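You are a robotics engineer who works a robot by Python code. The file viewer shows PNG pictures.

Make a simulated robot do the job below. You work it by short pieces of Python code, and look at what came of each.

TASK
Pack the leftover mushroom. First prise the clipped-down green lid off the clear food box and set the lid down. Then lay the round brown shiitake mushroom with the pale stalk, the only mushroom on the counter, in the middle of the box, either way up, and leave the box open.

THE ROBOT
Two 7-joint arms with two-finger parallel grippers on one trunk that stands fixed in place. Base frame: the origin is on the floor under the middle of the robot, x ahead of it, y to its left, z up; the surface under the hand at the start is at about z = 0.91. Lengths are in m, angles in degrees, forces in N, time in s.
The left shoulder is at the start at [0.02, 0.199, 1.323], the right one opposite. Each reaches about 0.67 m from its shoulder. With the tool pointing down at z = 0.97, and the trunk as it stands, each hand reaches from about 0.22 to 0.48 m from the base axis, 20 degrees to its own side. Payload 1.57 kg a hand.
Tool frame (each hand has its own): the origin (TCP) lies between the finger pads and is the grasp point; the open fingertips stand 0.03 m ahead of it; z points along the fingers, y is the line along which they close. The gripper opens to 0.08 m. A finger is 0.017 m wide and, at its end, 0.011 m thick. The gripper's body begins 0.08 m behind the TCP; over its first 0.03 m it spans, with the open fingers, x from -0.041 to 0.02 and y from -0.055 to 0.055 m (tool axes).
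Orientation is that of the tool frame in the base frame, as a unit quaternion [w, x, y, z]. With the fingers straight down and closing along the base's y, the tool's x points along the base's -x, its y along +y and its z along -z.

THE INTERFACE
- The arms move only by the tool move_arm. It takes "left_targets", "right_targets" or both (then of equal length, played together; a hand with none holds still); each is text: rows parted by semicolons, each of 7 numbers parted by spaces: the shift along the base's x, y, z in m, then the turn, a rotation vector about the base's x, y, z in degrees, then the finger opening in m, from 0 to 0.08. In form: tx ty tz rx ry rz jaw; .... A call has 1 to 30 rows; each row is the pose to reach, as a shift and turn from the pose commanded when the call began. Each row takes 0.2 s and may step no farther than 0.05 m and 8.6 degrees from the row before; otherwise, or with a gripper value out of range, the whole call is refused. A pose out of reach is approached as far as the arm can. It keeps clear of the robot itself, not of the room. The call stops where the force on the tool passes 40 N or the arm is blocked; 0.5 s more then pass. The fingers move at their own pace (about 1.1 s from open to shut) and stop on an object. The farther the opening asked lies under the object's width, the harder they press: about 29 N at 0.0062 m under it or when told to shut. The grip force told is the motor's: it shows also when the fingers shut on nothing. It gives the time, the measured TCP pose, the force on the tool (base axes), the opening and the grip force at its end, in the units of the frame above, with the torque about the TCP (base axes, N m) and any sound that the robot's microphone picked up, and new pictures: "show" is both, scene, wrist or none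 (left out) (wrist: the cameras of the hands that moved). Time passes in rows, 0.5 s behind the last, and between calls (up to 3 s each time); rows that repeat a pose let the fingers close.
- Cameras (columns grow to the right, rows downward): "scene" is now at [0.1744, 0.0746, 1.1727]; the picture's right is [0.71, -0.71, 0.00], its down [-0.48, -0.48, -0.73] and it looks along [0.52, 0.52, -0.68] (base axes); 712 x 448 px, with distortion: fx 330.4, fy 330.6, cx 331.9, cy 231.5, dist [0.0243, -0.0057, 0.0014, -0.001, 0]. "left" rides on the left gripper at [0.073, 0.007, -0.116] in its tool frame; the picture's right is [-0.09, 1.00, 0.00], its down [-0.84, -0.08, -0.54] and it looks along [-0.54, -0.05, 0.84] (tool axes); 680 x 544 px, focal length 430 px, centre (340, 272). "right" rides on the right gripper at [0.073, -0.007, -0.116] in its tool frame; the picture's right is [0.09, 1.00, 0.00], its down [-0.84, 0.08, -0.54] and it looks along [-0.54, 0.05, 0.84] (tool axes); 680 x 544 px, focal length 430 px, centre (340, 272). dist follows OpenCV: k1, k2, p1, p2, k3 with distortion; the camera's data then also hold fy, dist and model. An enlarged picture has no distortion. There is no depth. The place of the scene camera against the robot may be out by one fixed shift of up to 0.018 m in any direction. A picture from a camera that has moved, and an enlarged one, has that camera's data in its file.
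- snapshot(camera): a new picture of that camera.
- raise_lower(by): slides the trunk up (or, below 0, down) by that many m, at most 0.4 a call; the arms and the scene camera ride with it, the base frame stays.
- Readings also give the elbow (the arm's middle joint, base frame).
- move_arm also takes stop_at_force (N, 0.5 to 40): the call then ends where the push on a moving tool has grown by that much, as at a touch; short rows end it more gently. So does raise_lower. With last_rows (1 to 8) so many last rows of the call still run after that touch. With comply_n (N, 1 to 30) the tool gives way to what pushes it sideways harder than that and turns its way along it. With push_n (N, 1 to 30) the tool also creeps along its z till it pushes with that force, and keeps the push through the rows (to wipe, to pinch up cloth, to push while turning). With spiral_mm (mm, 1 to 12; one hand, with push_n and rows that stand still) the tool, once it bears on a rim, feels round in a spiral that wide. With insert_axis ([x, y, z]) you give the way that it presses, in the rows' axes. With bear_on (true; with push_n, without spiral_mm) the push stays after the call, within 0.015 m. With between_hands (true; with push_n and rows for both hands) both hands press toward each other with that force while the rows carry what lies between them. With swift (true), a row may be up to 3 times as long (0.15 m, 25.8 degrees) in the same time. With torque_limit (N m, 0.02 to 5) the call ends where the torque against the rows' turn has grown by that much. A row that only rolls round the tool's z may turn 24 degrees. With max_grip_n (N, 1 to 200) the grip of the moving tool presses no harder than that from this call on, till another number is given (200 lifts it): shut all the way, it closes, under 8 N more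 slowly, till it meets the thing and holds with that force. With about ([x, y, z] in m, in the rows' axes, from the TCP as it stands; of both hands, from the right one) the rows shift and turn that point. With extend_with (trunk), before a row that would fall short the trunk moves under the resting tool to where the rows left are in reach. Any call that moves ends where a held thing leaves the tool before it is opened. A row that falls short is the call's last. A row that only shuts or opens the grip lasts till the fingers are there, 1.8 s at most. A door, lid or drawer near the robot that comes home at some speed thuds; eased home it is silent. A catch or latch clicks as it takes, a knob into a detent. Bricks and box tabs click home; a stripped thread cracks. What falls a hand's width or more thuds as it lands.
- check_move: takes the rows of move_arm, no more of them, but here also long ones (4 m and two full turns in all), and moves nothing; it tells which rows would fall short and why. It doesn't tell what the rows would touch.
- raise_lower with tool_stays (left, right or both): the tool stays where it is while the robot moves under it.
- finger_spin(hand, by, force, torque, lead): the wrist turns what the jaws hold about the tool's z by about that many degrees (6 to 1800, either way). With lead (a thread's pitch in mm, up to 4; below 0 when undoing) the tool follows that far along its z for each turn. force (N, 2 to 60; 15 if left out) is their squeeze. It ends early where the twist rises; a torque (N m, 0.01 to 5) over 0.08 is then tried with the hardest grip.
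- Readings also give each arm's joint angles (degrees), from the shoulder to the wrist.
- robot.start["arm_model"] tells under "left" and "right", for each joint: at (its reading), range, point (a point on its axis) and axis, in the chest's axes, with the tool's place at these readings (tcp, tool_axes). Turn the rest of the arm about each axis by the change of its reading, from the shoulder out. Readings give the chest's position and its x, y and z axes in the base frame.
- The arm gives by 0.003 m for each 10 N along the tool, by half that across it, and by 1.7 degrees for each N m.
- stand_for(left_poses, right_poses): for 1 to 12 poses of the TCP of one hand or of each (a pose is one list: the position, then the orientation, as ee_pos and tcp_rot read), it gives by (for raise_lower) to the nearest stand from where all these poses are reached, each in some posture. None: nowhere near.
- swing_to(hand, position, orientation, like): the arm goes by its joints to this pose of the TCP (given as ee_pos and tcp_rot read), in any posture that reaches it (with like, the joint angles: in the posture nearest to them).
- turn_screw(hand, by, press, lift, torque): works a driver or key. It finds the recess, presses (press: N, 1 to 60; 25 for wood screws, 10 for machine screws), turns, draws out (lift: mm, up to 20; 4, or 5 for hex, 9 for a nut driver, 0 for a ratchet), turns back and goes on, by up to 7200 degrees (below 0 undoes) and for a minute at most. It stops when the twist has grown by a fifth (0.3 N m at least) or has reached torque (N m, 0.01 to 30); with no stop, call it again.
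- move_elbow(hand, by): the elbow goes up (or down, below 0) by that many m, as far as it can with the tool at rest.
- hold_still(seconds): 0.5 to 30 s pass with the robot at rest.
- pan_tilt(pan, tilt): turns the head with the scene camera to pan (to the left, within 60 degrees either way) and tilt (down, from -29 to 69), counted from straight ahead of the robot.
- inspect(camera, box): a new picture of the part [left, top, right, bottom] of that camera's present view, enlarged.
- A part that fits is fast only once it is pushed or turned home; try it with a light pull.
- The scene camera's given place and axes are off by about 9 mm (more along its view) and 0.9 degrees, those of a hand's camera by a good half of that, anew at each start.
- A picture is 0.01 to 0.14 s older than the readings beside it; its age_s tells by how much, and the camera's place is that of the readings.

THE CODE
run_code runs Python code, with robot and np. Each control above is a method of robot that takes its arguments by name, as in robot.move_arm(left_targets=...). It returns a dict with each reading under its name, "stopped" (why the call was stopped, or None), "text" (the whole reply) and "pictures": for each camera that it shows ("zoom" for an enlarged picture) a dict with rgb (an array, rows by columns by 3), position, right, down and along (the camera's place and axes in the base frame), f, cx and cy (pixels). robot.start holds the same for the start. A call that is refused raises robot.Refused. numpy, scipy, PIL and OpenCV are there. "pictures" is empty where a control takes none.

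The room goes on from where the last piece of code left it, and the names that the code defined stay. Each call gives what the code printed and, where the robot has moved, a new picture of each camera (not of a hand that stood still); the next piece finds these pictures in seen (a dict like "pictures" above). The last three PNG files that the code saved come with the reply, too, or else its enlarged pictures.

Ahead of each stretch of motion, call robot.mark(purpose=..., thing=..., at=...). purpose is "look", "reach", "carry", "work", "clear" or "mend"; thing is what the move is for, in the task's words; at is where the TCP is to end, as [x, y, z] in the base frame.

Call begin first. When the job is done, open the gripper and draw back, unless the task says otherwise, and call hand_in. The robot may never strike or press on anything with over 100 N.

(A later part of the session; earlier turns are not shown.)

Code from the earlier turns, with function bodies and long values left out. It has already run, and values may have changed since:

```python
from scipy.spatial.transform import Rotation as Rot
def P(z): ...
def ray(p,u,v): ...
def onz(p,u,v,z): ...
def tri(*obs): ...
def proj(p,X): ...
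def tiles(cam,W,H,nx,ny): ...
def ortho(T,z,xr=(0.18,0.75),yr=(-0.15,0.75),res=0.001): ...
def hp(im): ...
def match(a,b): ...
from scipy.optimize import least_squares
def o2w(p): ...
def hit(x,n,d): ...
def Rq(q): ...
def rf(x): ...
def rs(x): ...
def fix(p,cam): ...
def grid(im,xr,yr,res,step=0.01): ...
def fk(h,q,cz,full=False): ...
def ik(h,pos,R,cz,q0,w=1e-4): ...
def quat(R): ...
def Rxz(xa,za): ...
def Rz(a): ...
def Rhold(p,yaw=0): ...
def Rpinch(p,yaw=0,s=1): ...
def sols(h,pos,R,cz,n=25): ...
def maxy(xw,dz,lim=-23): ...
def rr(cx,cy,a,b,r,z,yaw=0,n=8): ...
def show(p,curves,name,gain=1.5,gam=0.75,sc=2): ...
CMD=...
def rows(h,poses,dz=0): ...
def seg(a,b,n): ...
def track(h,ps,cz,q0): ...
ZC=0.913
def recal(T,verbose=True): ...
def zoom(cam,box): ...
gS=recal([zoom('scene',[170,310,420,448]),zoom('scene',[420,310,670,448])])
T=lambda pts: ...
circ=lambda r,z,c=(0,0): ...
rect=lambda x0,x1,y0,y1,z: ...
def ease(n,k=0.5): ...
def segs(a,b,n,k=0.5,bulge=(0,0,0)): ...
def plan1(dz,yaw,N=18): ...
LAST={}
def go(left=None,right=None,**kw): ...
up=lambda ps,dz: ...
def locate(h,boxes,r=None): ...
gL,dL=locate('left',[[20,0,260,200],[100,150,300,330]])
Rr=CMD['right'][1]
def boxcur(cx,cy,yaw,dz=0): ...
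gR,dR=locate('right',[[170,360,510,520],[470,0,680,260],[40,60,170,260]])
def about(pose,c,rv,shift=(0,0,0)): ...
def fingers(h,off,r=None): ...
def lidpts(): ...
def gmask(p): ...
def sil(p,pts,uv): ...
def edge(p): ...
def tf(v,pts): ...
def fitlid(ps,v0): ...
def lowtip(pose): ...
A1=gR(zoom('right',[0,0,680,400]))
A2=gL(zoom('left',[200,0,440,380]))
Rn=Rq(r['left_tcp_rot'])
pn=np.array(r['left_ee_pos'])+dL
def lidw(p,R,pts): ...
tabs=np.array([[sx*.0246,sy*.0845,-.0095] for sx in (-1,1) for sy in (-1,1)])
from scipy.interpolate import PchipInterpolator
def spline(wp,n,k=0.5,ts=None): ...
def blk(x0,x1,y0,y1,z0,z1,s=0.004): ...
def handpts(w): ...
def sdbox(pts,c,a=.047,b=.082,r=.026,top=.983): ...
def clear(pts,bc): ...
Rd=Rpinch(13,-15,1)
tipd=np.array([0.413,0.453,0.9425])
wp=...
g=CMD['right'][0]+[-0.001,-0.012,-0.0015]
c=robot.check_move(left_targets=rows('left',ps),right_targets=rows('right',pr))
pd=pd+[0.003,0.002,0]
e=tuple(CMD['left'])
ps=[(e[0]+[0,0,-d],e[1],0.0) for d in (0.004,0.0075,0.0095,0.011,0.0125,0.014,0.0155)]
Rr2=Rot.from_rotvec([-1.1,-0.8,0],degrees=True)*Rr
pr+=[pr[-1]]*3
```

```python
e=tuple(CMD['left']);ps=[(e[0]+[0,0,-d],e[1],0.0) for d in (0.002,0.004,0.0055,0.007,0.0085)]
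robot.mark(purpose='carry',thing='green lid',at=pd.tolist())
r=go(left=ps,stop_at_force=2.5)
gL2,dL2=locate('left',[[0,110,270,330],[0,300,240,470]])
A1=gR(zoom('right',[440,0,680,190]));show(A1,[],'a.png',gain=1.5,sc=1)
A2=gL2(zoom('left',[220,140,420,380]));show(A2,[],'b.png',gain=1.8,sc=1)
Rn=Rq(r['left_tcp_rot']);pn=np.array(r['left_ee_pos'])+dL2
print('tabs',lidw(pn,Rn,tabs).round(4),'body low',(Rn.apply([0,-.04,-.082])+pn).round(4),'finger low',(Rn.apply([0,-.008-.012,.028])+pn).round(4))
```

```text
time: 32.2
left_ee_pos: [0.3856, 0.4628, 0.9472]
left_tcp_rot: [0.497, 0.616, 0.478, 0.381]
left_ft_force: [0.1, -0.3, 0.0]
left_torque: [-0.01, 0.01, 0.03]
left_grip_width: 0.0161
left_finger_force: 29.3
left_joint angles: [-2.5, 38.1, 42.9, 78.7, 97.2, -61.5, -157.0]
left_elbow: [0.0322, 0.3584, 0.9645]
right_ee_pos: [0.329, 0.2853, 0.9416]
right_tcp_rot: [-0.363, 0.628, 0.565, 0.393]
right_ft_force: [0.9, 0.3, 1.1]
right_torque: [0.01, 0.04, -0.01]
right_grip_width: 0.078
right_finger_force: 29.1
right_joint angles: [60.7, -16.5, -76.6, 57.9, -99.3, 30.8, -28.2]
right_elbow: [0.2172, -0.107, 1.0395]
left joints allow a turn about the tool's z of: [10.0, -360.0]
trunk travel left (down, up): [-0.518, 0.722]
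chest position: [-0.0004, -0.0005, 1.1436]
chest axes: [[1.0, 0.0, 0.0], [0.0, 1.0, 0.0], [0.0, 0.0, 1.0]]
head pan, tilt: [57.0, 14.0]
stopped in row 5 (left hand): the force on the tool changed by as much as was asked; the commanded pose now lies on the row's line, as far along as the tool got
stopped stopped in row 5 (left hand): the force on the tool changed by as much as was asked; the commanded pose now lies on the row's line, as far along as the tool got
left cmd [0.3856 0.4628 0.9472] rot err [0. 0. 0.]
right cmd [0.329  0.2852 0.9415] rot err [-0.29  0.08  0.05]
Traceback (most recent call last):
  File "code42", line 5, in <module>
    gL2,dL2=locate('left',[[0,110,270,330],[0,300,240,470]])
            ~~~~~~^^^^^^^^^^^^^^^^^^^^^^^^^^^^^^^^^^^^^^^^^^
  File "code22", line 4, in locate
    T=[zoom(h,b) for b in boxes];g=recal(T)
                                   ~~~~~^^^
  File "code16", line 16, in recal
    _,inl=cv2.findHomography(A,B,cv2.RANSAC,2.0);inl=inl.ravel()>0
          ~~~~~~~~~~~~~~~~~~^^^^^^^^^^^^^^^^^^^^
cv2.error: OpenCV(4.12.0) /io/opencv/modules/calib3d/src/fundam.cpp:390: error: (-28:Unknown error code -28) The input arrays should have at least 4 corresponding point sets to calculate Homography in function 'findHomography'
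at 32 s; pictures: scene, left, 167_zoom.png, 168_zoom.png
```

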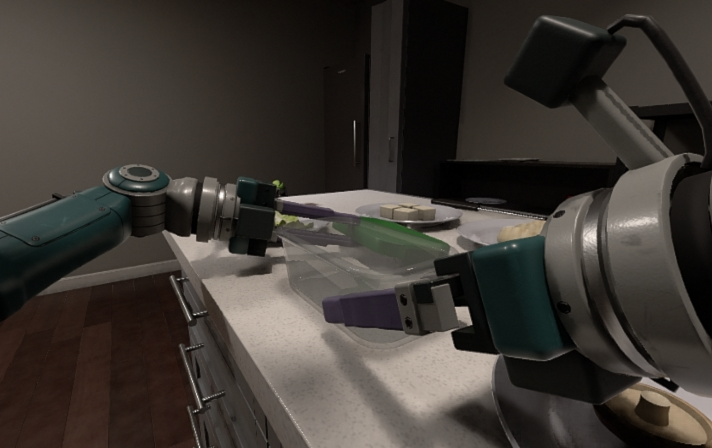

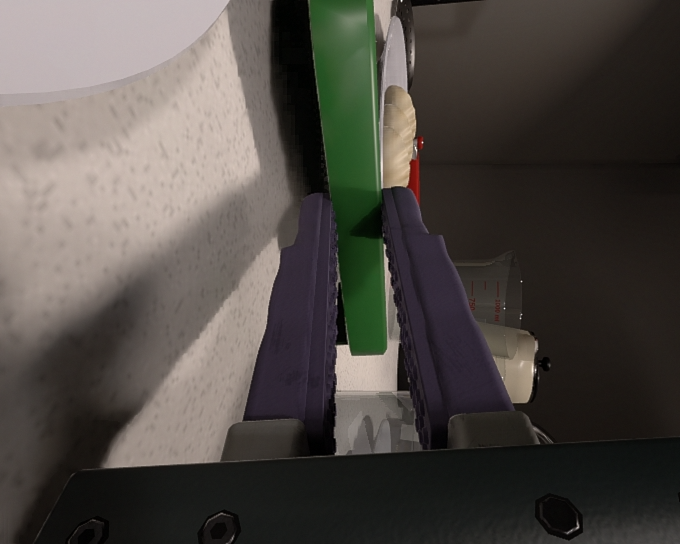

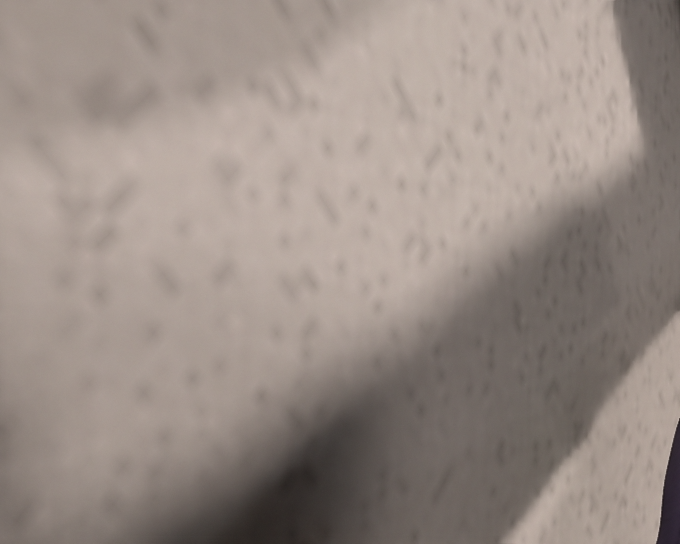

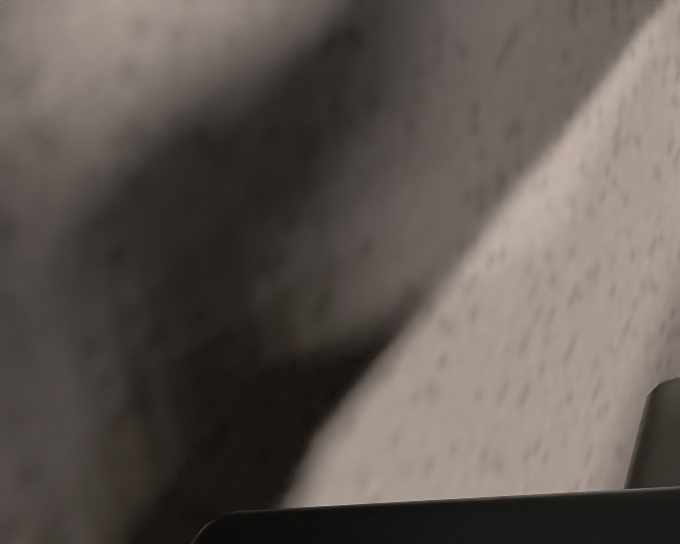

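```python
e=tuple(CMD['left']);zl=e[1].apply([0,0,1]);zl[2]*=0.3
ps=[(e[0],e[1],0.023),(e[0],e[1],0.031),(e[0],e[1],0.031)]+[(e[0]-zl*d,e[1],0.031) for d in (0.001,0.004,0.008,0.013,0.018,0.023,0.027)]
f=tuple(CMD['right']);zr=f[1].apply([0,0,1])
pr=[(f[0],f[1],0.08)]*3+[(f[0]-zr*d,f[1],0.08) for d in (0.003,0.010,0.020,0.033,0.048,0.064,0.078)]
robot.mark(purpose='clear',thing='green lid and clear food box',at=ps[-1][0].tolist())
r=go(left=ps,right=pr)
```

```text
time: 35.5
left_ee_pos: [0.3601, 0.4715, 0.9471]
left_tcp_rot: [0.492, 0.619, 0.477, 0.383]
left_ft_force: [0.6, 0.7, -0.2]
left_torque: [-0.01, -0.03, -0.03]
left_grip_width: 0.0306
left_finger_force: 0.1
left_joint angles: [-7.5, 37.3, 48.4, 81.3, 98.8, -64.2, -157.7]
left_elbow: [0.0137, 0.3596, 0.9628]
right_ee_pos: [0.3229, 0.2122, 0.9751]
right_tcp_rot: [-0.362, 0.628, 0.566, 0.392]
right_ft_force: [-0.1, -0.3, 0.5]
right_torque: [0.01, 0.0, 0.0]
right_grip_width: 0.08
right_finger_force: 0.0
right_joint angles: [63.1, 3.1, -75.9, 87.4, -108.2, 35.8, -9.8]
right_elbow: [0.2358, -0.1887, 1.041]
left joints allow a turn about the tool's z of: [10.0, -360.0]
right joints allow a turn about the tool's z of: [200.0, -180.0]
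trunk travel left (down, up): [-0.518, 0.722]
chest position: [-0.0004, -0.0004, 1.1437]
chest axes: [[1.0, 0.0, 0.0], [0.0, 1.0, 0.0001], [0.0, -0.0001, 1.0]]
head pan, tilt: [57.0, 14.0]
stopped None
left cmd [0.3601 0.4695 0.9489] rot err [0.68 0.21 0.1 ]
right cmd [0.3224 0.2148 0.9745] rot err [-0.47  0.05  0.11]
at 36 s; pictures: scene, right, left
```

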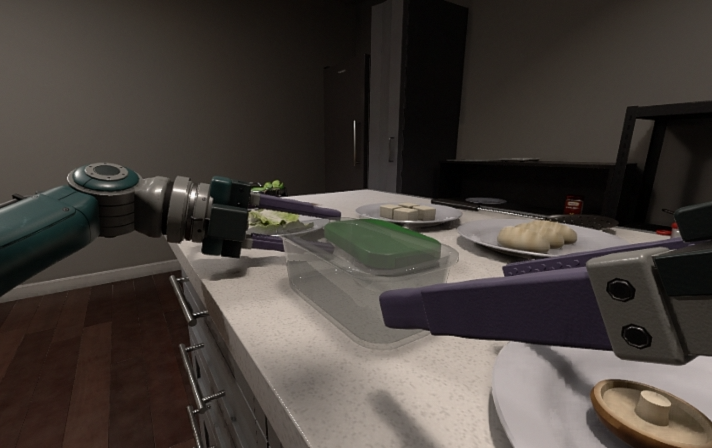

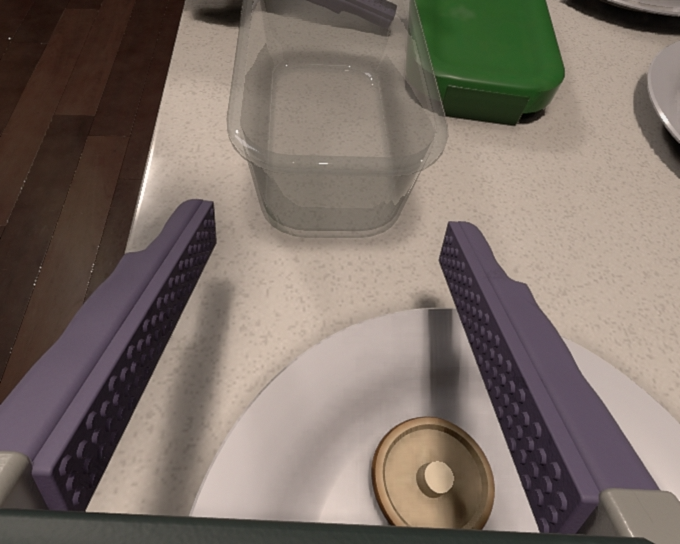

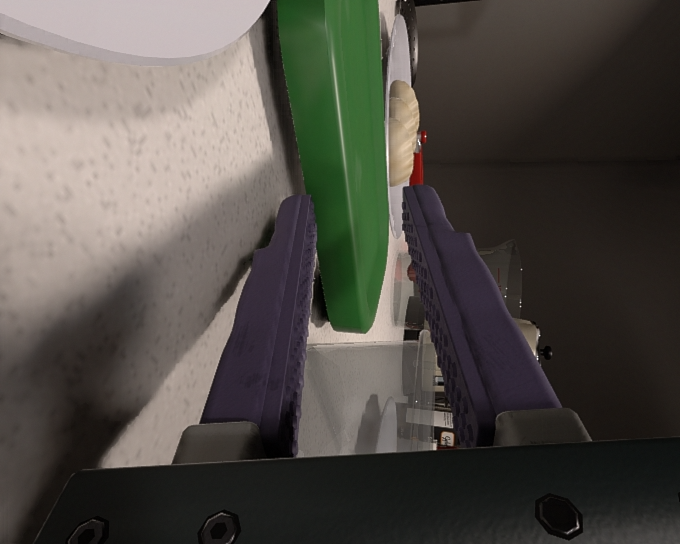

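```python
gR,dR=locate('right',[[200,200,480,420],[420,100,680,300],[130,0,260,200]])
A1=gR(zoom('right',[200,0,600,260]));A2=gL(zoom('left',[200,0,440,380]));A3=gS(zoom('scene',[250,185,480,355]))
v=fitlid([A1,A2,A3],[0.45,0.445,0.918,-3,0,-10]);print(v.round(4))
r=LAST['r'];print('left tips',(np.array(r['left_ee_pos'])+dL+Rq(r['left_tcp_rot']).apply([[.0085,-.015,.03],[-.0085,-.015,.03]])).round(4))
t=Rot.from_rotvec(v[3:],degrees=True).inv().apply(np.array(r['left_ee_pos'])+dL+Rq(r['left_tcp_rot']).apply([[.0085,-.015,.03],[-.0085,-.015,.03]])-v[:3]);print('gap',-t[:,0]-.0488)
bx=(0.328,0.349,0)
cur=[rr(*bx[:2],0.0345,0.0705,0.018,0.9135,bx[2]),rr(*bx[:2],0.0465,0.0815,0.026,0.972,bx[2]),tf(v,rr(0,0,0.0488,0.0838,0.028,0.0)),tf(v,rr(0,0,0.0455,0.0805,0.025,0.0165))]
show(A1,cur,'a.png',gain=1.2,sc=2);show(A3,cur,'b.png',gain=1.2,sc=2)
A5=gR(zoom('right',[350,400,520,540]))
show(A5,[np.array(circ(.0205,0.9305,(0.3551,0.1618))),np.array(circ(.0045,0.9383,(0.3551,0.1618)))],'c.png',gain=1.1,sc=1)
```

```text
recal 2173 [-4.4  1.2 -0.3] [-0.03 -0.17 -0.11] 0.11
right tip read [0.3254 0.2392 0.9622] in map [0.3215 0.2403 0.9619] map-read mm [-3.8  1.1 -0.3]
[ 0.4498  0.4393  0.9212  0.2669 -1.4263 -7.9058]
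left tips [[0.3882 0.4717 0.9273]
 [0.3839 0.4552 0.9273]]
gap [0.01655863 0.01852422]
at 36 s; pictures: a.png, b.png, c.png
```

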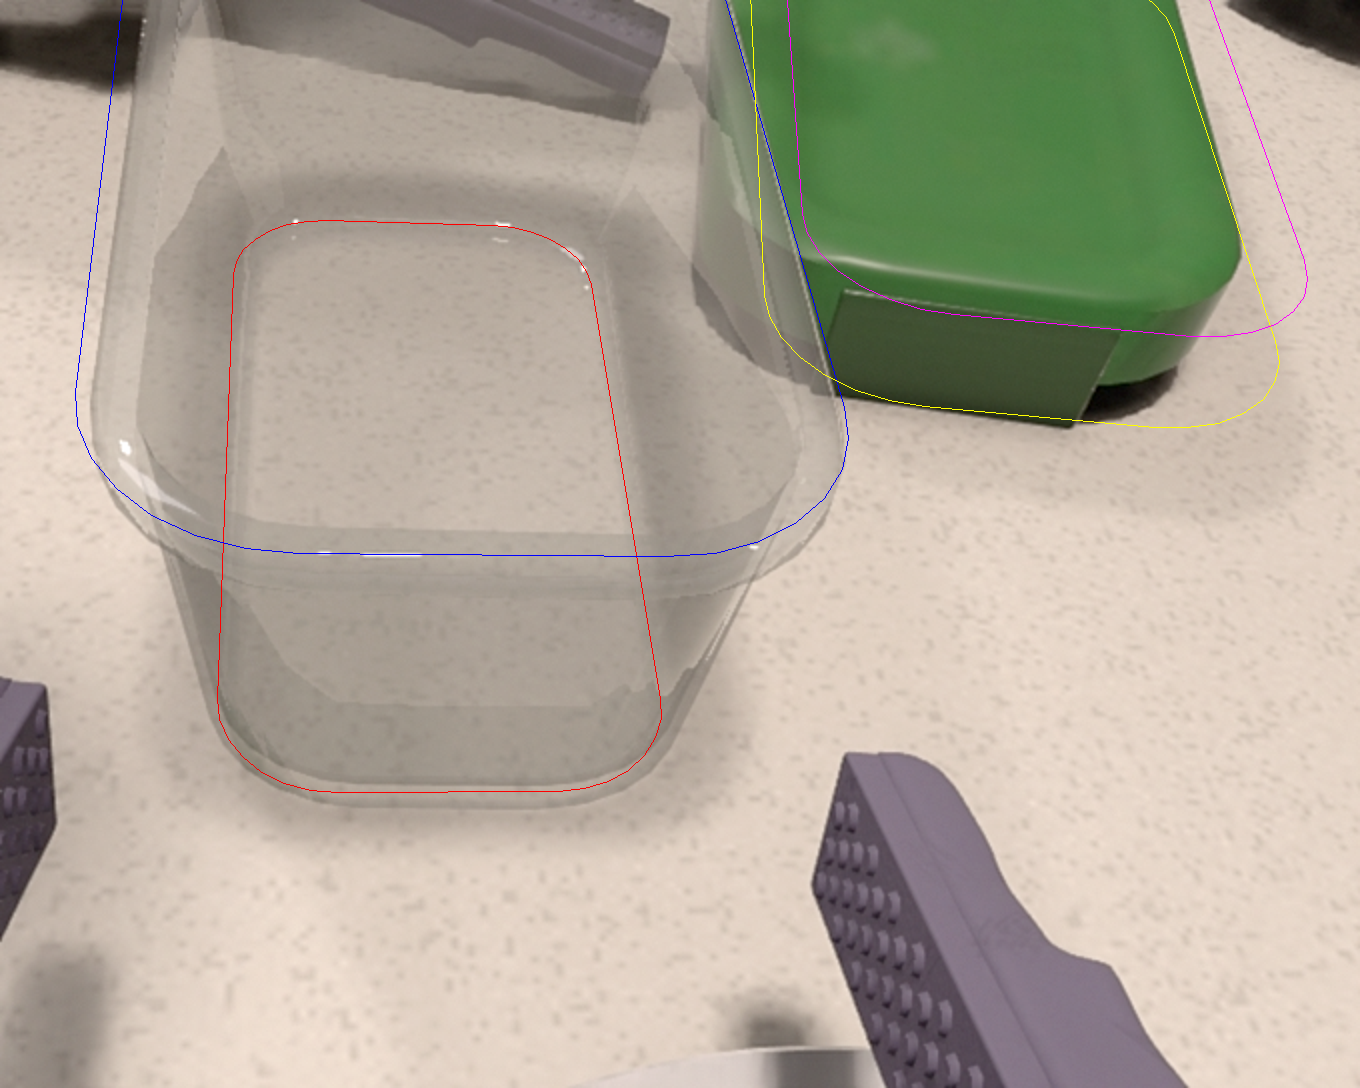

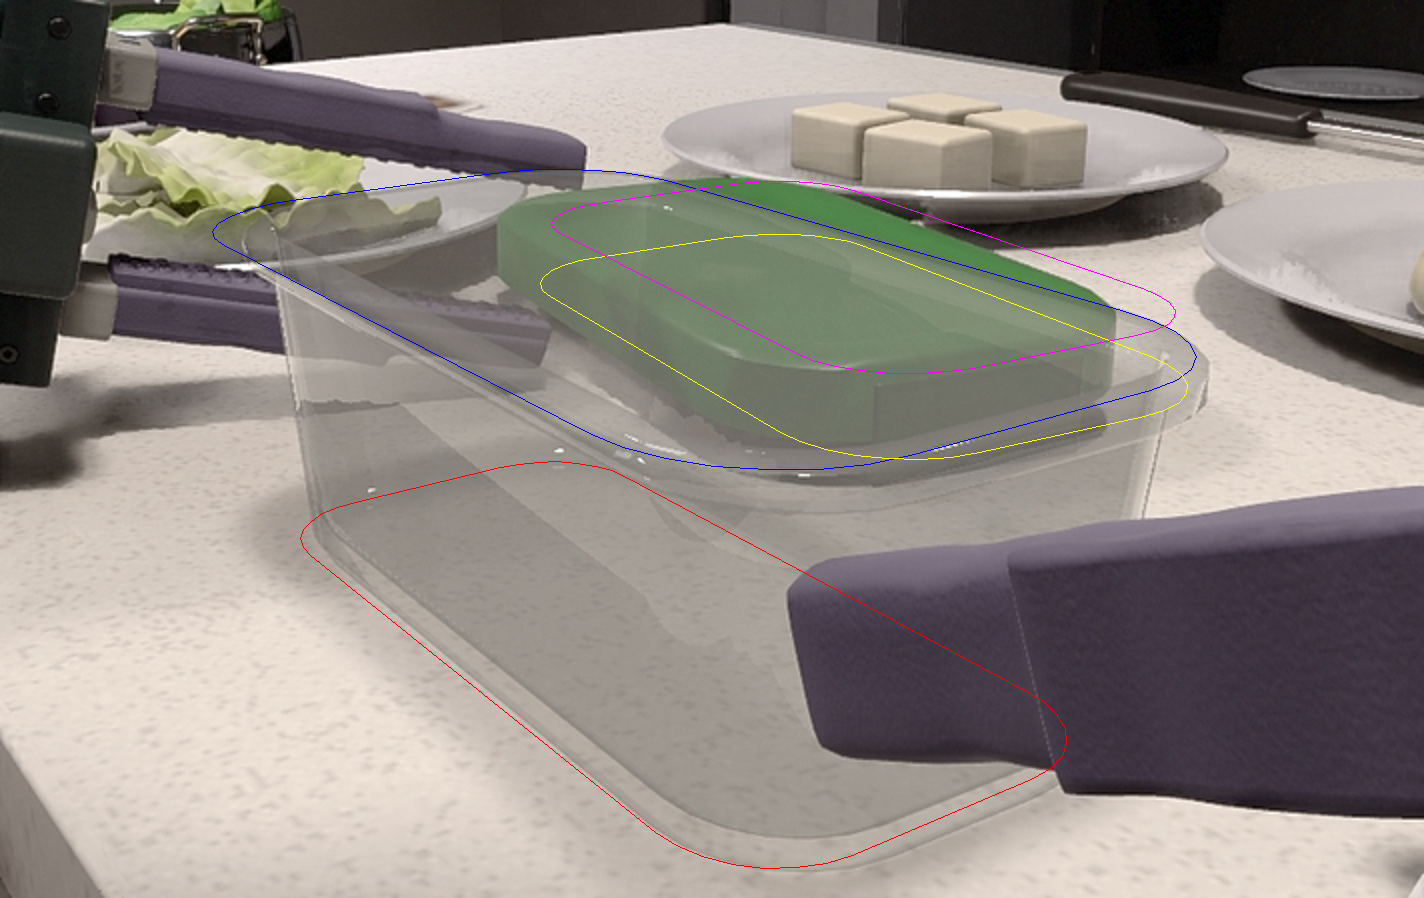

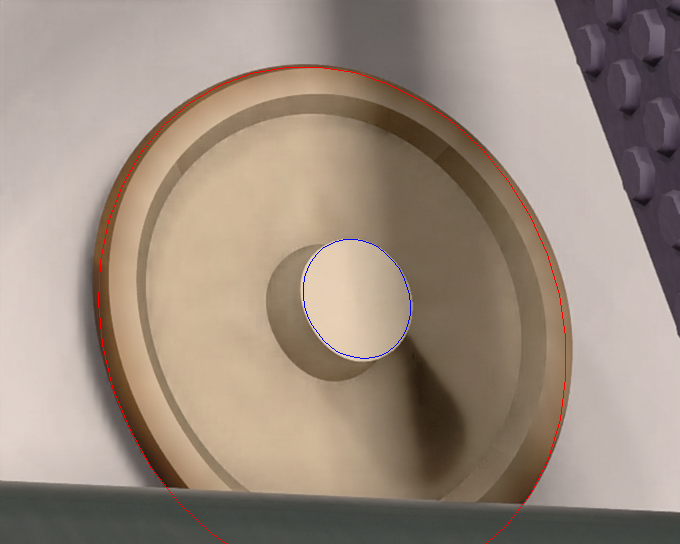

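```python
Rs=Rxz([-1,0,0],[0,0,-1]);Rm=Rz(-60)*Rs
e=tuple(CMD['left']);rv=(Rm*e[1].inv()).as_rotvec();Ri=lambda t:Rot.from_rotvec(rv*t)*e[1];print(np.degrees(np.linalg.norm(rv)))
MUSH=np.array([0.3551,0.1618])
wp=[e,(e[0]+[-0.008,0.003,0.03],Ri(0.03),0.033),([0.345,0.455,1.025],Ri(0.18),0.04),([0.345,0.35,1.055],Ri(0.55),0.05),([0.352,0.22,1.045],Ri(0.9),0.056),([0.355,0.170,1.018],Ri(0.99),0.056),([0.355,0.162,0.99],Rm,0.056)]
ps=spline(wp,22,0.6)
pr=segs(tuple(CMD['right']),([0.305,0.02,1.045],CMD['right'][1],0.08),13,0.8,bulge=(0,0,0.01));pr+=[pr[-1]]*9
print(np.min([clear(R.apply(handpts(j))+p+dL,[0.329,0.347]) for p,R,j in ps],0))
ex=[([0.355,0.162,0.952],Rm,.056),([0.355,0.18,1.03],Rz(-55)*Rs,.04),([0.34,0.27,1.04],Rz(-30)*Rs,.04),([0.329,0.347,1.02],Rz(-5)*Rs,.04),([0.329,0.347,0.952],Rz(-5)*Rs,.04),([0.329,0.347,1.08],Rz(-5)*Rs,.04)]
print(robot.check_move(left_targets=rows('left',ps+ex),right_targets=rows('right',pr+[pr[-1]]*6))['text'])
t=track('left',ps+ex,1.1437,LAST['r']['left_joint angles'])
for i in (0,5,10,15,21,22,26,27):print(t[i][0].round(0),round(t[i][1],3),fk('left',t[i][0],1.1437,True)[2][3].round(3))
t=track('right',pr,1.1437,LAST['r']['right_joint angles']);print(t[-1][0].round(0),fk('right',t[-1][0],1.1437,True)[2][3].round(3))
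```

```text
87.57347229000233
[0.00833069 0.04205228 0.0383081  0.15157841 0.0144108 ]
left hand would fall short: row 9, 10, 11, 12, 13, 14, 15, 16, 17, 18, 19, 20, 21, 22, 23, 24, 25, 26, 27, 28 (row 9: the arm would meet the robot's body; short by 0.01 m and 3.0 degrees; the last pose is in reach with the trunk moved by 0.1 m; with extend_with the robot looks for a place from which the rows are in reach)
[  -9.   38.   49.   84.   99.  -64. -154.] 0.0 [0.01  0.362 0.967]
[ -19.   51.   55.  108.   83.  -69. -107.] 0.0 [-0.009  0.398  1.011]
[-21.  88.  44. 122.  83. -81. -46.] 0.0 [0.04  0.439 1.145]
[-39. 130.  49. 108. 111. -77. -19.] 0.0 [0.139 0.37  1.265]
[-54. 147.  52.  98. 119. -72. -10.] 0.0 [0.201 0.312 1.256]
[-59. 147.  51.  99. 114. -67.  -7.] 0.0 [0.21  0.312 1.238]
[-46. 116.  35.  97. 107. -75.  18.] 0.0 [0.121 0.407 1.212]
[-32. 123.  42.  86. 117. -96.  13.] 0.0 [0.114 0.391 1.255]
[ 62.  47. -60. 122. -81.  45. -21.] [ 0.186 -0.357  1.072]
at 36 s; pictures: scene
```

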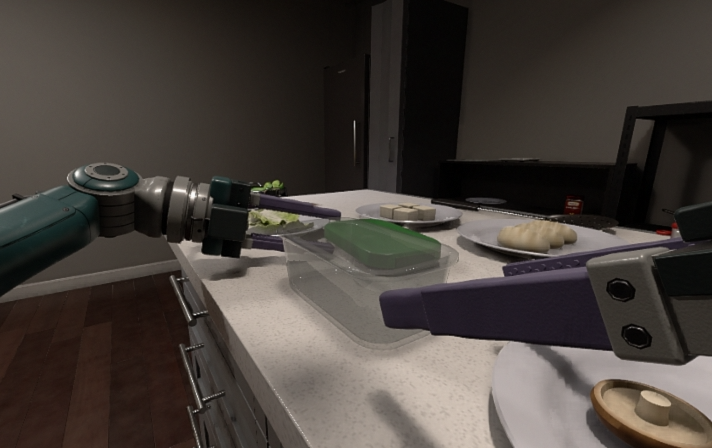

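```python
tb=np.array([[-.0246,-.0845,.0112],[.0246,-.0845,.0112],[.0246,-.0845,-.0095]])
E2=edge(A2)
def f(v):
    a=(proj(A1,tf(v,tb))-(np.array([[846,291],[1120,330],[1074,428]])/2-.5)).ravel()*5
    b=(proj(A3,tf(v,tb[:1]))-(np.array([[876,385]])/2-.5)).ravel()*2
    return np.concatenate([a,b,sil(A2,tf(v,lidpts()),E2)*0.3,sil(A3,tf(v,lidpts()),np.array([[498,240],[1115,350],[720,179]])/2)*3,sil(A1,tf(v,lidpts()),np.array([[1177,5],[1238,230]])/2)*5])
s=least_squares(f,v,loss='soft_l1',f_scale=5,x_scale=[.001]*3+[1]*3);v=s.x;print(v.round(4),s.fun[:8].round(1))
t=Rot.from_rotvec(v[3:],degrees=True).inv().apply(np.array(r['left_ee_pos'])+dL+Rq(r['left_tcp_rot']).apply([[.0085,-.015,.03],[-.0085,-.015,.03]])-v[:3]);print('gap',-t[:,0]-.0488)
def plan3(dz,e,f):
    rv=(Rm*e[1].inv()).as_rotvec();Ri=lambda t:Rot.from_rotvec(rv*t)*e[1]
    wp=[(e[0]+[0,0,dz],e[1],e[2]),([0.352,0.35,1.08],Ri(0.5),0.044),([0.353,0.22,1.052],Ri(0.9),0.056),([0.355,0.170,1.02],Ri(0.99),0.056),([0.355,0.162,0.99],Rm,0.056)]
    ps=spline(wp,19,0.5)
    pr=segs((f[0]+[0,0,dz],f[1],f[2]),([0.305,0.01,1.15],f[1],0.08),11,0.8);pr+=[pr[-1]]*8
    return ps,pr
for dz in (0.12,0.15,0.18):
    ps,pr=plan3(dz,CMD['left'],CMD['right'])
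    print(dz,robot.check_move(left_targets=rows('left',ps+ex,-dz),right_targets=rows('right',pr+[pr[-1]]*6,-dz))['text'])
```

```text
[  0.4405   0.4498   0.9234   0.1041   0.4273 -10.3869] [-1.9 -1.9  8.2  3.2 -3.3 -1.6  1.6 -3.6]
gap [0.0066667  0.00789891]
0.12 every row is in reach
0.15 every row is in reach
0.18 every row is in reach
at 36 s; pictures: scene
```

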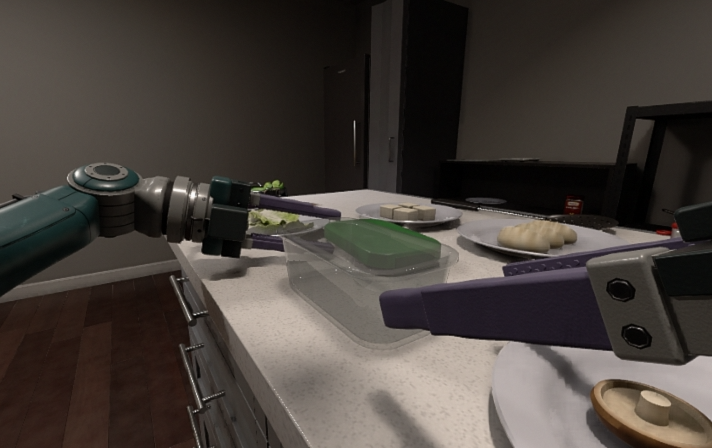

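```python
robot.mark(purpose='reach',thing='shiitake mushroom',at=[0.355,0.162,0.952])
r=robot.raise_lower(by=0.14);print(r['text']);LAST['r']=r
for h in CMD: CMD[h][0]=CMD[h][0]+[0,0,0.14]
if not r['stopped']:
    ps,pr=plan3(0,CMD['left'],CMD['right'])
    c=robot.check_move(left_targets=rows('left',ps+ex),right_targets=rows('right',pr+[pr[-1]]*6));print(c['text'])
    if 'every row' in c['text']: r=go(left=ps,right=pr)
```

```text
time: 37.8
left_ee_pos: [0.3604, 0.4712, 1.0871]
left_tcp_rot: [0.492, 0.619, 0.477, 0.383]
left_ft_force: [0.6, -0.6, 0.3]
left_torque: [0.01, 0.02, -0.03]
left_grip_width: 0.0306
left_finger_force: 0.1
left_joint angles: [-7.5, 37.3, 48.3, 81.2, 98.9, -64.1, -157.8]
left_elbow: [0.014, 0.3606, 1.1047]
right_ee_pos: [0.3212, 0.2122, 1.1138]
right_tcp_rot: [-0.362, 0.628, 0.565, 0.393]
right_ft_force: [0.1, -0.1, 0.6]
right_torque: [-0.02, 0.0, -0.04]
right_grip_width: 0.08
right_finger_force: 0.0
right_joint angles: [63.2, 3.1, -76.3, 87.2, -108.0, 35.5, -9.9]
right_elbow: [0.2393, -0.1874, 1.183]
trunk travel left (down, up): [-0.658, 0.582]
chest position: [0.0015, 0.0007, 1.2819]
chest axes: [[1.0, 0.0, 0.0], [0.0, 1.0, 0.0], [0.0, 0.0, 1.0]]
head pan, tilt: [57.0, 14.0]
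every row is in reach
time: 42.1
left_ee_pos: [0.3554, 0.164, 0.9896]
left_tcp_rot: [-0.002, 0.503, 0.864, -0.004]
left_ft_force: [0.3, -0.1, -0.4]
left_torque: [-0.01, 0.0, -0.03]
left_grip_width: 0.0563
left_finger_force: 0.1
left_joint angles: [54.1, 34.7, -58.4, 95.0, 62.2, -100.6, -10.9]
left_elbow: [0.1974, 0.3178, 1.1724]
right_ee_pos: [0.3055, 0.0089, 1.1511]
right_tcp_rot: [-0.363, 0.628, 0.566, 0.393]
right_ft_force: [0.5, -0.1, 0.8]
right_torque: [0.01, -0.01, 0.02]
right_grip_width: 0.08
right_finger_force: 0.2
right_joint angles: [57.7, 49.7, -61.8, 121.3, -79.1, 42.5, -28.9]
right_elbow: [0.1704, -0.3676, 1.2019]
left joints allow a turn about the tool's z of: [160.0, -190.0]
right joints allow a turn about the tool's z of: [230.0, -140.0]
trunk travel left (down, up): [-0.658, 0.582]
chest position: [0.0015, 0.0007, 1.2818]
chest axes: [[1.0, 0.0, 0.0], [0.0, 1.0, 0.0], [0.0, 0.0, 1.0]]
head pan, tilt: [57.0, 14.0]
stopped None
left cmd [0.355 0.162 0.99 ] rot err [-0.28  0.43 -0.41]
right cmd [0.305 0.01  1.15 ] rot err [-0.33  0.04  0.12]
at 42 s; pictures: scene, right, left
```

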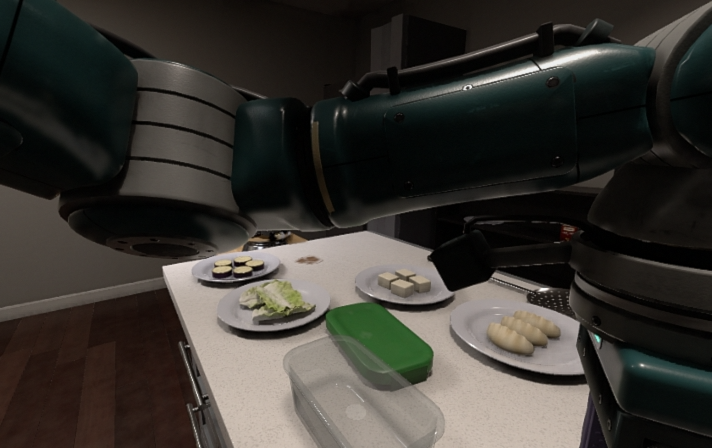

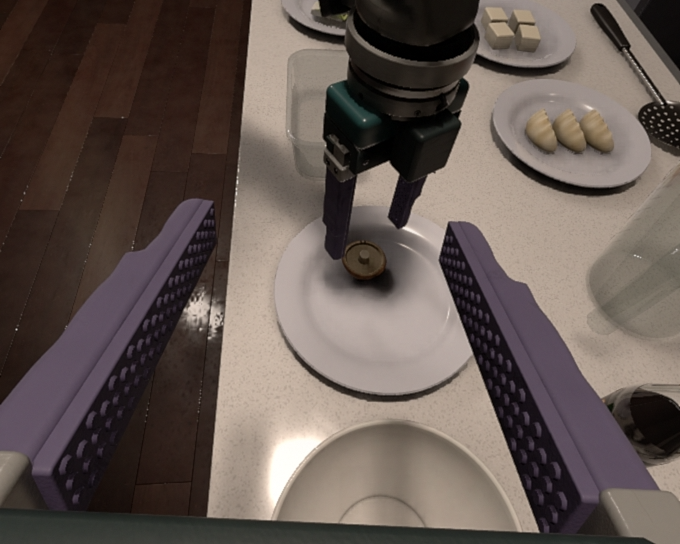

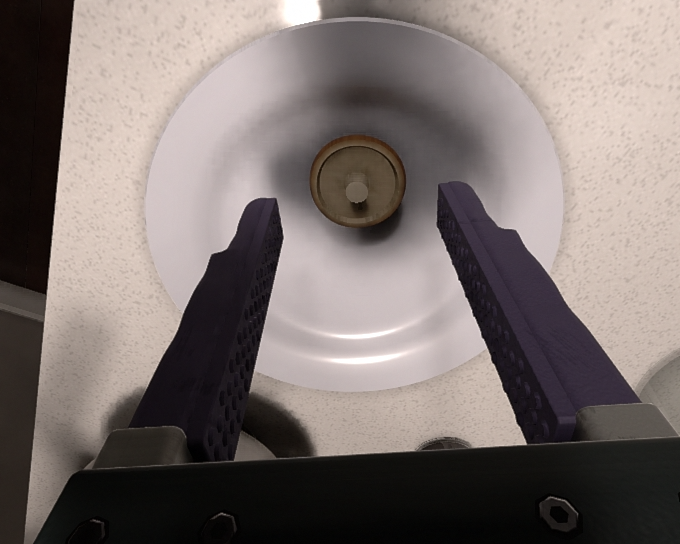

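```python
gL,dL=locate('left',[[470,0,680,200],[540,170,680,370],[50,0,240,200],[40,200,200,400]])
A1=gL(zoom('left',[240,110,480,270]))
show(A1,[np.array(circ(.021,0.9295,MUSH)),np.array(circ(.0045,0.9383,MUSH))]+fingers('left',dL),'a.png',gain=1.3,sc=1)
gR,dR=locate('right',[[230,150,480,430],[420,100,620,330]])
A2=gR(zoom('right',[300,190,430,300]))
show(A2,[np.array(circ(.021,0.9295,MUSH)),np.array(circ(.0045,0.9383,MUSH))]+fingers('left',dL),'b.png',gain=1.5,sc=1)
```

```text
recal 839 [-2.3 -2.2  0.5] [0.02 0.03 0.02] 0.1
left tip read [0.3552 0.1639 0.9596] in map [0.3528 0.1617 0.9601] map-read mm [-2.4 -2.2  0.5]
recal 4121 [-4.8  1.8 -2.4] [ 0.03 -0.2  -0.09] 0.12
right tip read [0.308  0.0359 1.1383] in map [0.3038 0.0377 1.1359] map-read mm [-4.2  1.8 -2.4]
at 42 s; pictures: a.png, b.png
```

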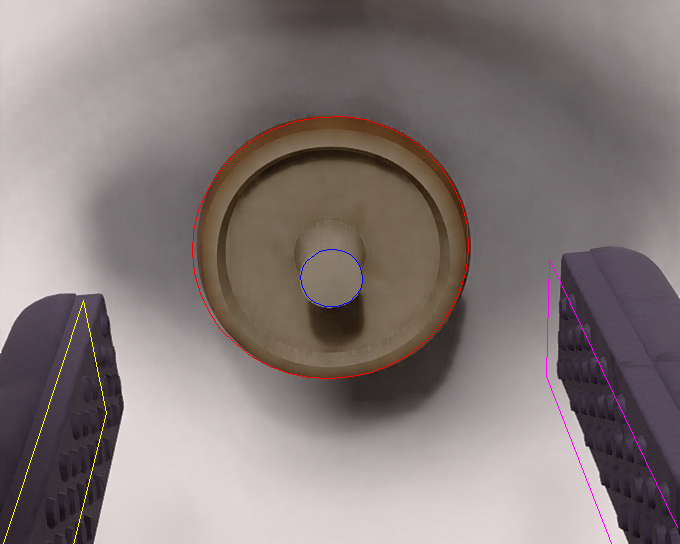

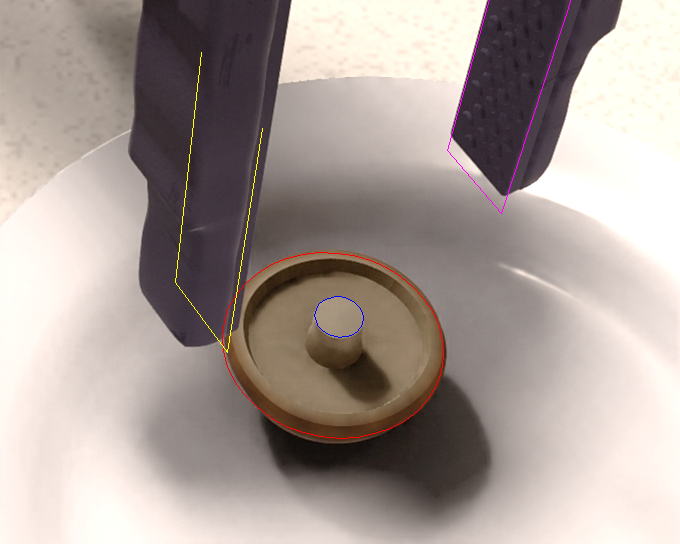

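```python
e=tuple(CMD['left']);g=e[0]+[0.001,-0.0008,-0.038]
robot.mark(purpose='reach',thing='shiitake mushroom',at=g.tolist())
r=go(left=segs(e,(g,Rm,0.052),7,0.5),stop_at_force=4)
if not r['stopped']:
    r=go(left=[(g,Rm,0.0)],max_grip_n=6)
```

```text
time: 44.1
left_ee_pos: [0.3557, 0.1632, 0.9521]
left_tcp_rot: [-0.003, 0.503, 0.864, -0.005]
left_ft_force: [0.2, -0.9, -0.7]
left_torque: [-0.01, -0.01, 0.0]
left_grip_width: 0.0529
left_finger_force: 0.1
left_joint angles: [50.3, 33.6, -60.5, 90.9, 58.3, -94.7, -13.0]
left_elbow: [0.1911, 0.3127, 1.1572]
right_ee_pos: [0.3055, 0.0089, 1.1511]
right_tcp_rot: [-0.362, 0.628, 0.565, 0.393]
right_ft_force: [-0.1, 0.8, 0.0]
right_torque: [0.02, 0.01, -0.03]
right_grip_width: 0.08
right_finger_force: 0.0
right_joint angles: [57.7, 49.7, -61.8, 121.3, -79.1, 42.5, -28.9]
right_elbow: [0.1704, -0.3676, 1.2019]
left joints allow a turn about the tool's z of: [160.0, -210.0]
trunk travel left (down, up): [-0.658, 0.582]
chest position: [0.0015, 0.0007, 1.2818]
chest axes: [[1.0, 0.0, 0.0], [0.0, 1.0, 0.0], [0.0, 0.0, 1.0]]
head pan, tilt: [57.0, 14.0]
stopped None
left cmd [0.356  0.1612 0.952 ] rot err [-0.32  0.58 -0.41]
right cmd [0.305 0.01  1.15 ] rot err [-0.36  0.02  0.  ]
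time: 45.5
left_ee_pos: [0.3557, 0.1633, 0.952]
left_tcp_rot: [-0.002, 0.503, 0.864, -0.004]
left_ft_force: [0.3, -0.3, 0.4]
left_mean force: [-0.14, -0.13, -0.03]
left_torque: [0.02, -0.04, -0.02]
left_grip_width: 0.0395
left_finger_force: 3.4
left_joint angles: [50.3, 33.6, -60.5, 90.9, 58.3, -94.7, -13.0]
left_elbow: [0.1911, 0.3127, 1.1572]
right_ee_pos: [0.3055, 0.0089, 1.1511]
right_tcp_rot: [-0.362, 0.628, 0.565, 0.393]
right_ft_force: [-0.5, -0.3, -0.1]
right_mean force: [-0.04, -0.02, -0.24]
right_torque: [0.01, 0.01, -0.03]
right_grip_width: 0.08
right_finger_force: 0.0
right_joint angles: [57.7, 49.7, -61.8, 121.3, -79.1, 42.5, -28.9]
right_elbow: [0.1704, -0.3676, 1.2019]
left joints allow a turn about the tool's z of: [160.0, -210.0]
trunk travel left (down, up): [-0.658, 0.582]
chest position: [0.0015, 0.0007, 1.2818]
chest axes: [[1.0, 0.0, 0.0], [0.0, 1.0, 0.0], [0.0, 0.0, 1.0]]
head pan, tilt: [57.0, 14.0]
stopped None
left cmd [0.356  0.1612 0.952 ] rot err [-0.28  0.43 -0.41]
right cmd [0.305 0.01  1.15 ] rot err [-0.36  0.02  0.  ]
at 46 s; pictures: scene, left
```

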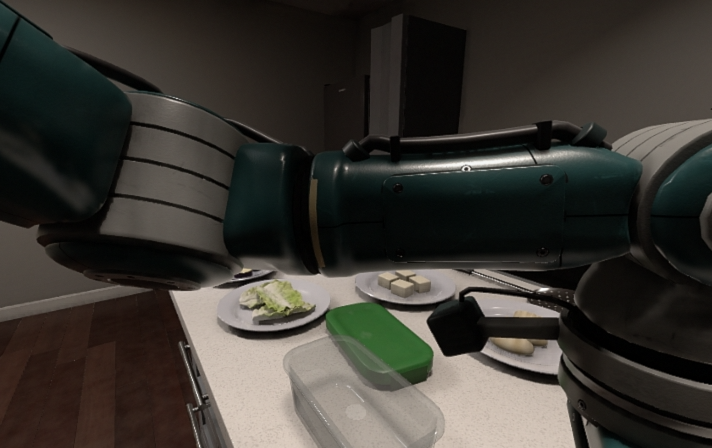

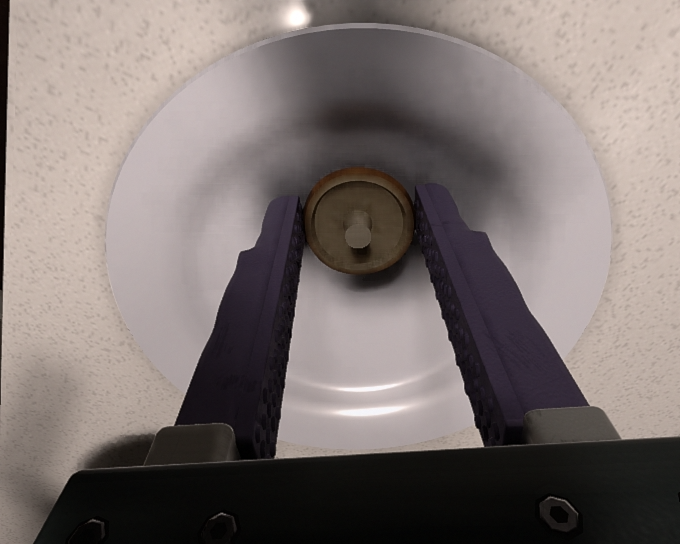

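```python
e=tuple(CMD['left']);Y=lambda a:Rz(a)*Rs
B=np.array([0.330,0.347])
wp=[e,(e[0]+[0,0.003,0.035],Y(-59),0),([0.350,0.21,1.03],Y(-48),0),([0.338,0.285,1.04],Y(-27),0),([B[0]+.001,B[1]-.008,1.022],Y(-13),0),([*B,0.985],Y(-12),0)]
ps=spline(wp,15,0.7)
c=robot.check_move(left_targets=rows('left',ps));print(c['text'])
if 'every row' in c['text']:
    robot.mark(purpose='carry',thing='shiitake mushroom',at=[*B.tolist(),0.953])
    r=go(left=ps)
```

```text
every row is in reach
time: 48.9
left_ee_pos: [0.3311, 0.3479, 0.9829]
left_tcp_rot: [0.001, 0.107, 0.994, -0.003]
left_ft_force: [-0.7, 0.3, 0.0]
left_torque: [-0.01, -0.01, 0.01]
left_grip_width: 0.0381
left_finger_force: 6.5
left_joint angles: [43.5, 64.4, -48.6, 92.3, 71.9, -88.4, 8.8]
left_elbow: [0.116, 0.4067, 1.2075]
right_ee_pos: [0.3055, 0.0088, 1.1511]
right_tcp_rot: [-0.362, 0.628, 0.565, 0.393]
right_ft_force: [0.1, -0.7, -0.3]
right_torque: [0.0, 0.01, 0.0]
right_grip_width: 0.08
right_finger_force: 0.1
right_joint angles: [57.8, 49.7, -61.8, 121.3, -79.1, 42.5, -28.9]
right_elbow: [0.1742, -0.3671, 1.1994]
left joints allow a turn about the tool's z of: [180.0, -180.0]
trunk travel left (down, up): [-0.658, 0.582]
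chest position: [0.0015, 0.0007, 1.2815]
chest axes: [[1.0, 0.0, 0.0], [0.0, 1.0, -0.0001], [0.0, 0.0001, 1.0]]
head pan, tilt: [57.0, 14.0]
stopped None
left cmd [0.33  0.347 0.985] rot err [-0.35 -0.08 -0.29]
right cmd [0.305 0.01  1.15 ] rot err [-0.36  0.02  0.  ]
at 49 s; pictures: scene, left
```

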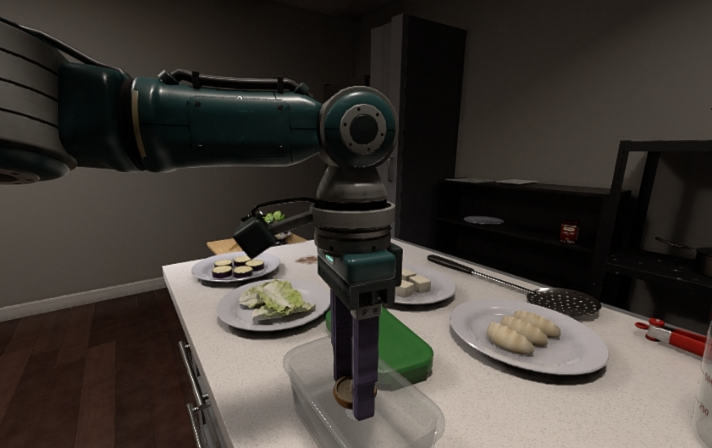

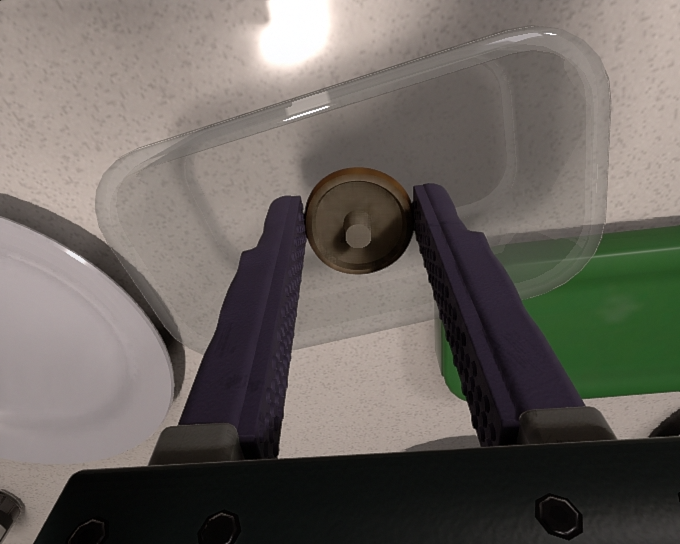

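```python
gL,dL=locate('left',[[0,0,340,200],[280,330,450,450],[340,0,680,230]])
A1=gL(zoom('left',[60,0,640,400]))
a=(0.26,0.40);b=(0.24,0.455)
grid(ortho([A1],0.972,a,b,0.00025),a,b,0.00025).save('a.png')
r=LAST['r'];zs=0.9383+r['left_ee_pos'][2]-0.952
print('stalk',onz(gL(fix(seen['left'],'left')),358.5,236,zs))
```

```text
recal 1426 [ 0.9 -1.2  0.1] [-0.05  0.12 -0.05] 0.1
left tip read [0.3311 0.3477 0.9529] in map [0.3317 0.3464 0.9528] map-read mm [ 0.6 -1.4 -0.1]
stalk [0.33300094 0.34703704 0.9692    ]
at 49 s; pictures: a.png
```

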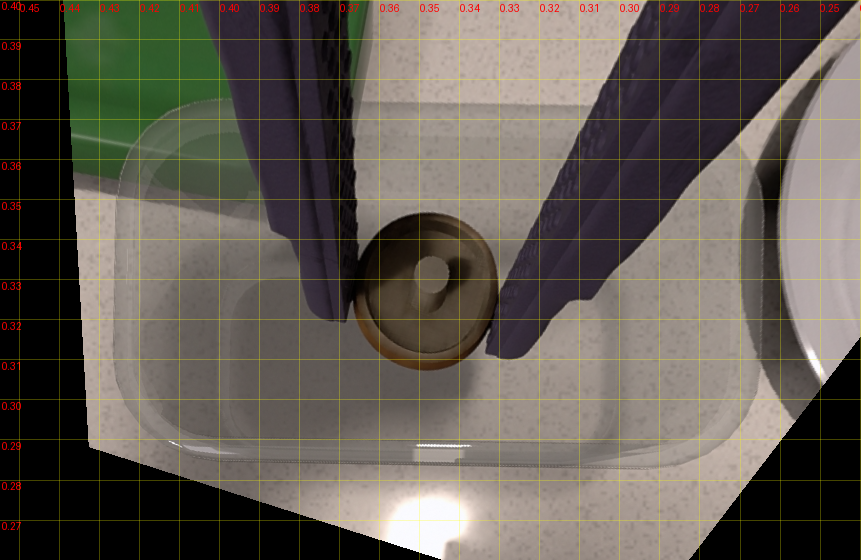

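```python
e=tuple(CMD['left']);g=e[0]+[-0.0032,-0.0018,-0.026]
ps=seg(e,(g,e[1],0),5)+[(g-[0,0,d],e[1],0) for d in (0.002,0.0035,0.005,0.0065,0.008,0.0095,0.011)]
robot.mark(purpose='carry',thing='shiitake mushroom',at=(g-[0,0,.007]).tolist())
r=go(left=ps,stop_at_force=2)
A3=gS(zoom('scene',[280,340,450,448]));show(A3,[],'a.png',gain=1.5,sc=1)
```

```text
time: 51.8
left_ee_pos: [0.3266, 0.3468, 0.9514]
left_tcp_rot: [0.001, 0.108, 0.994, -0.003]
left_ft_force: [-0.3, -0.1, 0.1]
left_torque: [0.02, 0.0, 0.01]
left_grip_width: 0.0381
left_finger_force: 6.2
left_joint angles: [39.5, 63.0, -50.0, 90.4, 69.6, -83.1, 8.5]
left_elbow: [0.1151, 0.4057, 1.1943]
right_ee_pos: [0.3055, 0.0089, 1.151]
right_tcp_rot: [-0.362, 0.628, 0.565, 0.393]
right_ft_force: [-0.4, -0.9, 1.2]
right_torque: [-0.02, 0.02, 0.01]
right_grip_width: 0.08
right_finger_force: 0.0
right_joint angles: [57.8, 49.7, -61.8, 121.3, -79.0, 42.5, -28.9]
right_elbow: [0.1689, -0.3667, 1.1973]
left joints allow a turn about the tool's z of: [180.0, -190.0]
trunk travel left (down, up): [-0.657, 0.583]
chest position: [0.0015, 0.0007, 1.2814]
chest axes: [[1.0, 0.0, 0.0], [0.0, 1.0, 0.0], [0.0, 0.0, 1.0]]
head pan, tilt: [57.0, 14.0]
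stopped in row 12 (left hand): the force on the tool changed by as much as was asked; the commanded pose now lies on the row's line, as far along as the tool got
stopped stopped in row 12 (left hand): the force on the tool changed by as much as was asked; the commanded pose now lies on the row's line, as far along as the tool got
left cmd [0.3266 0.3468 0.9514] rot err [0. 0. 0.]
right cmd [0.305 0.01  1.15 ] rot err [-0.36  0.02  0.  ]
at 52 s; pictures: scene, left, a.png
```

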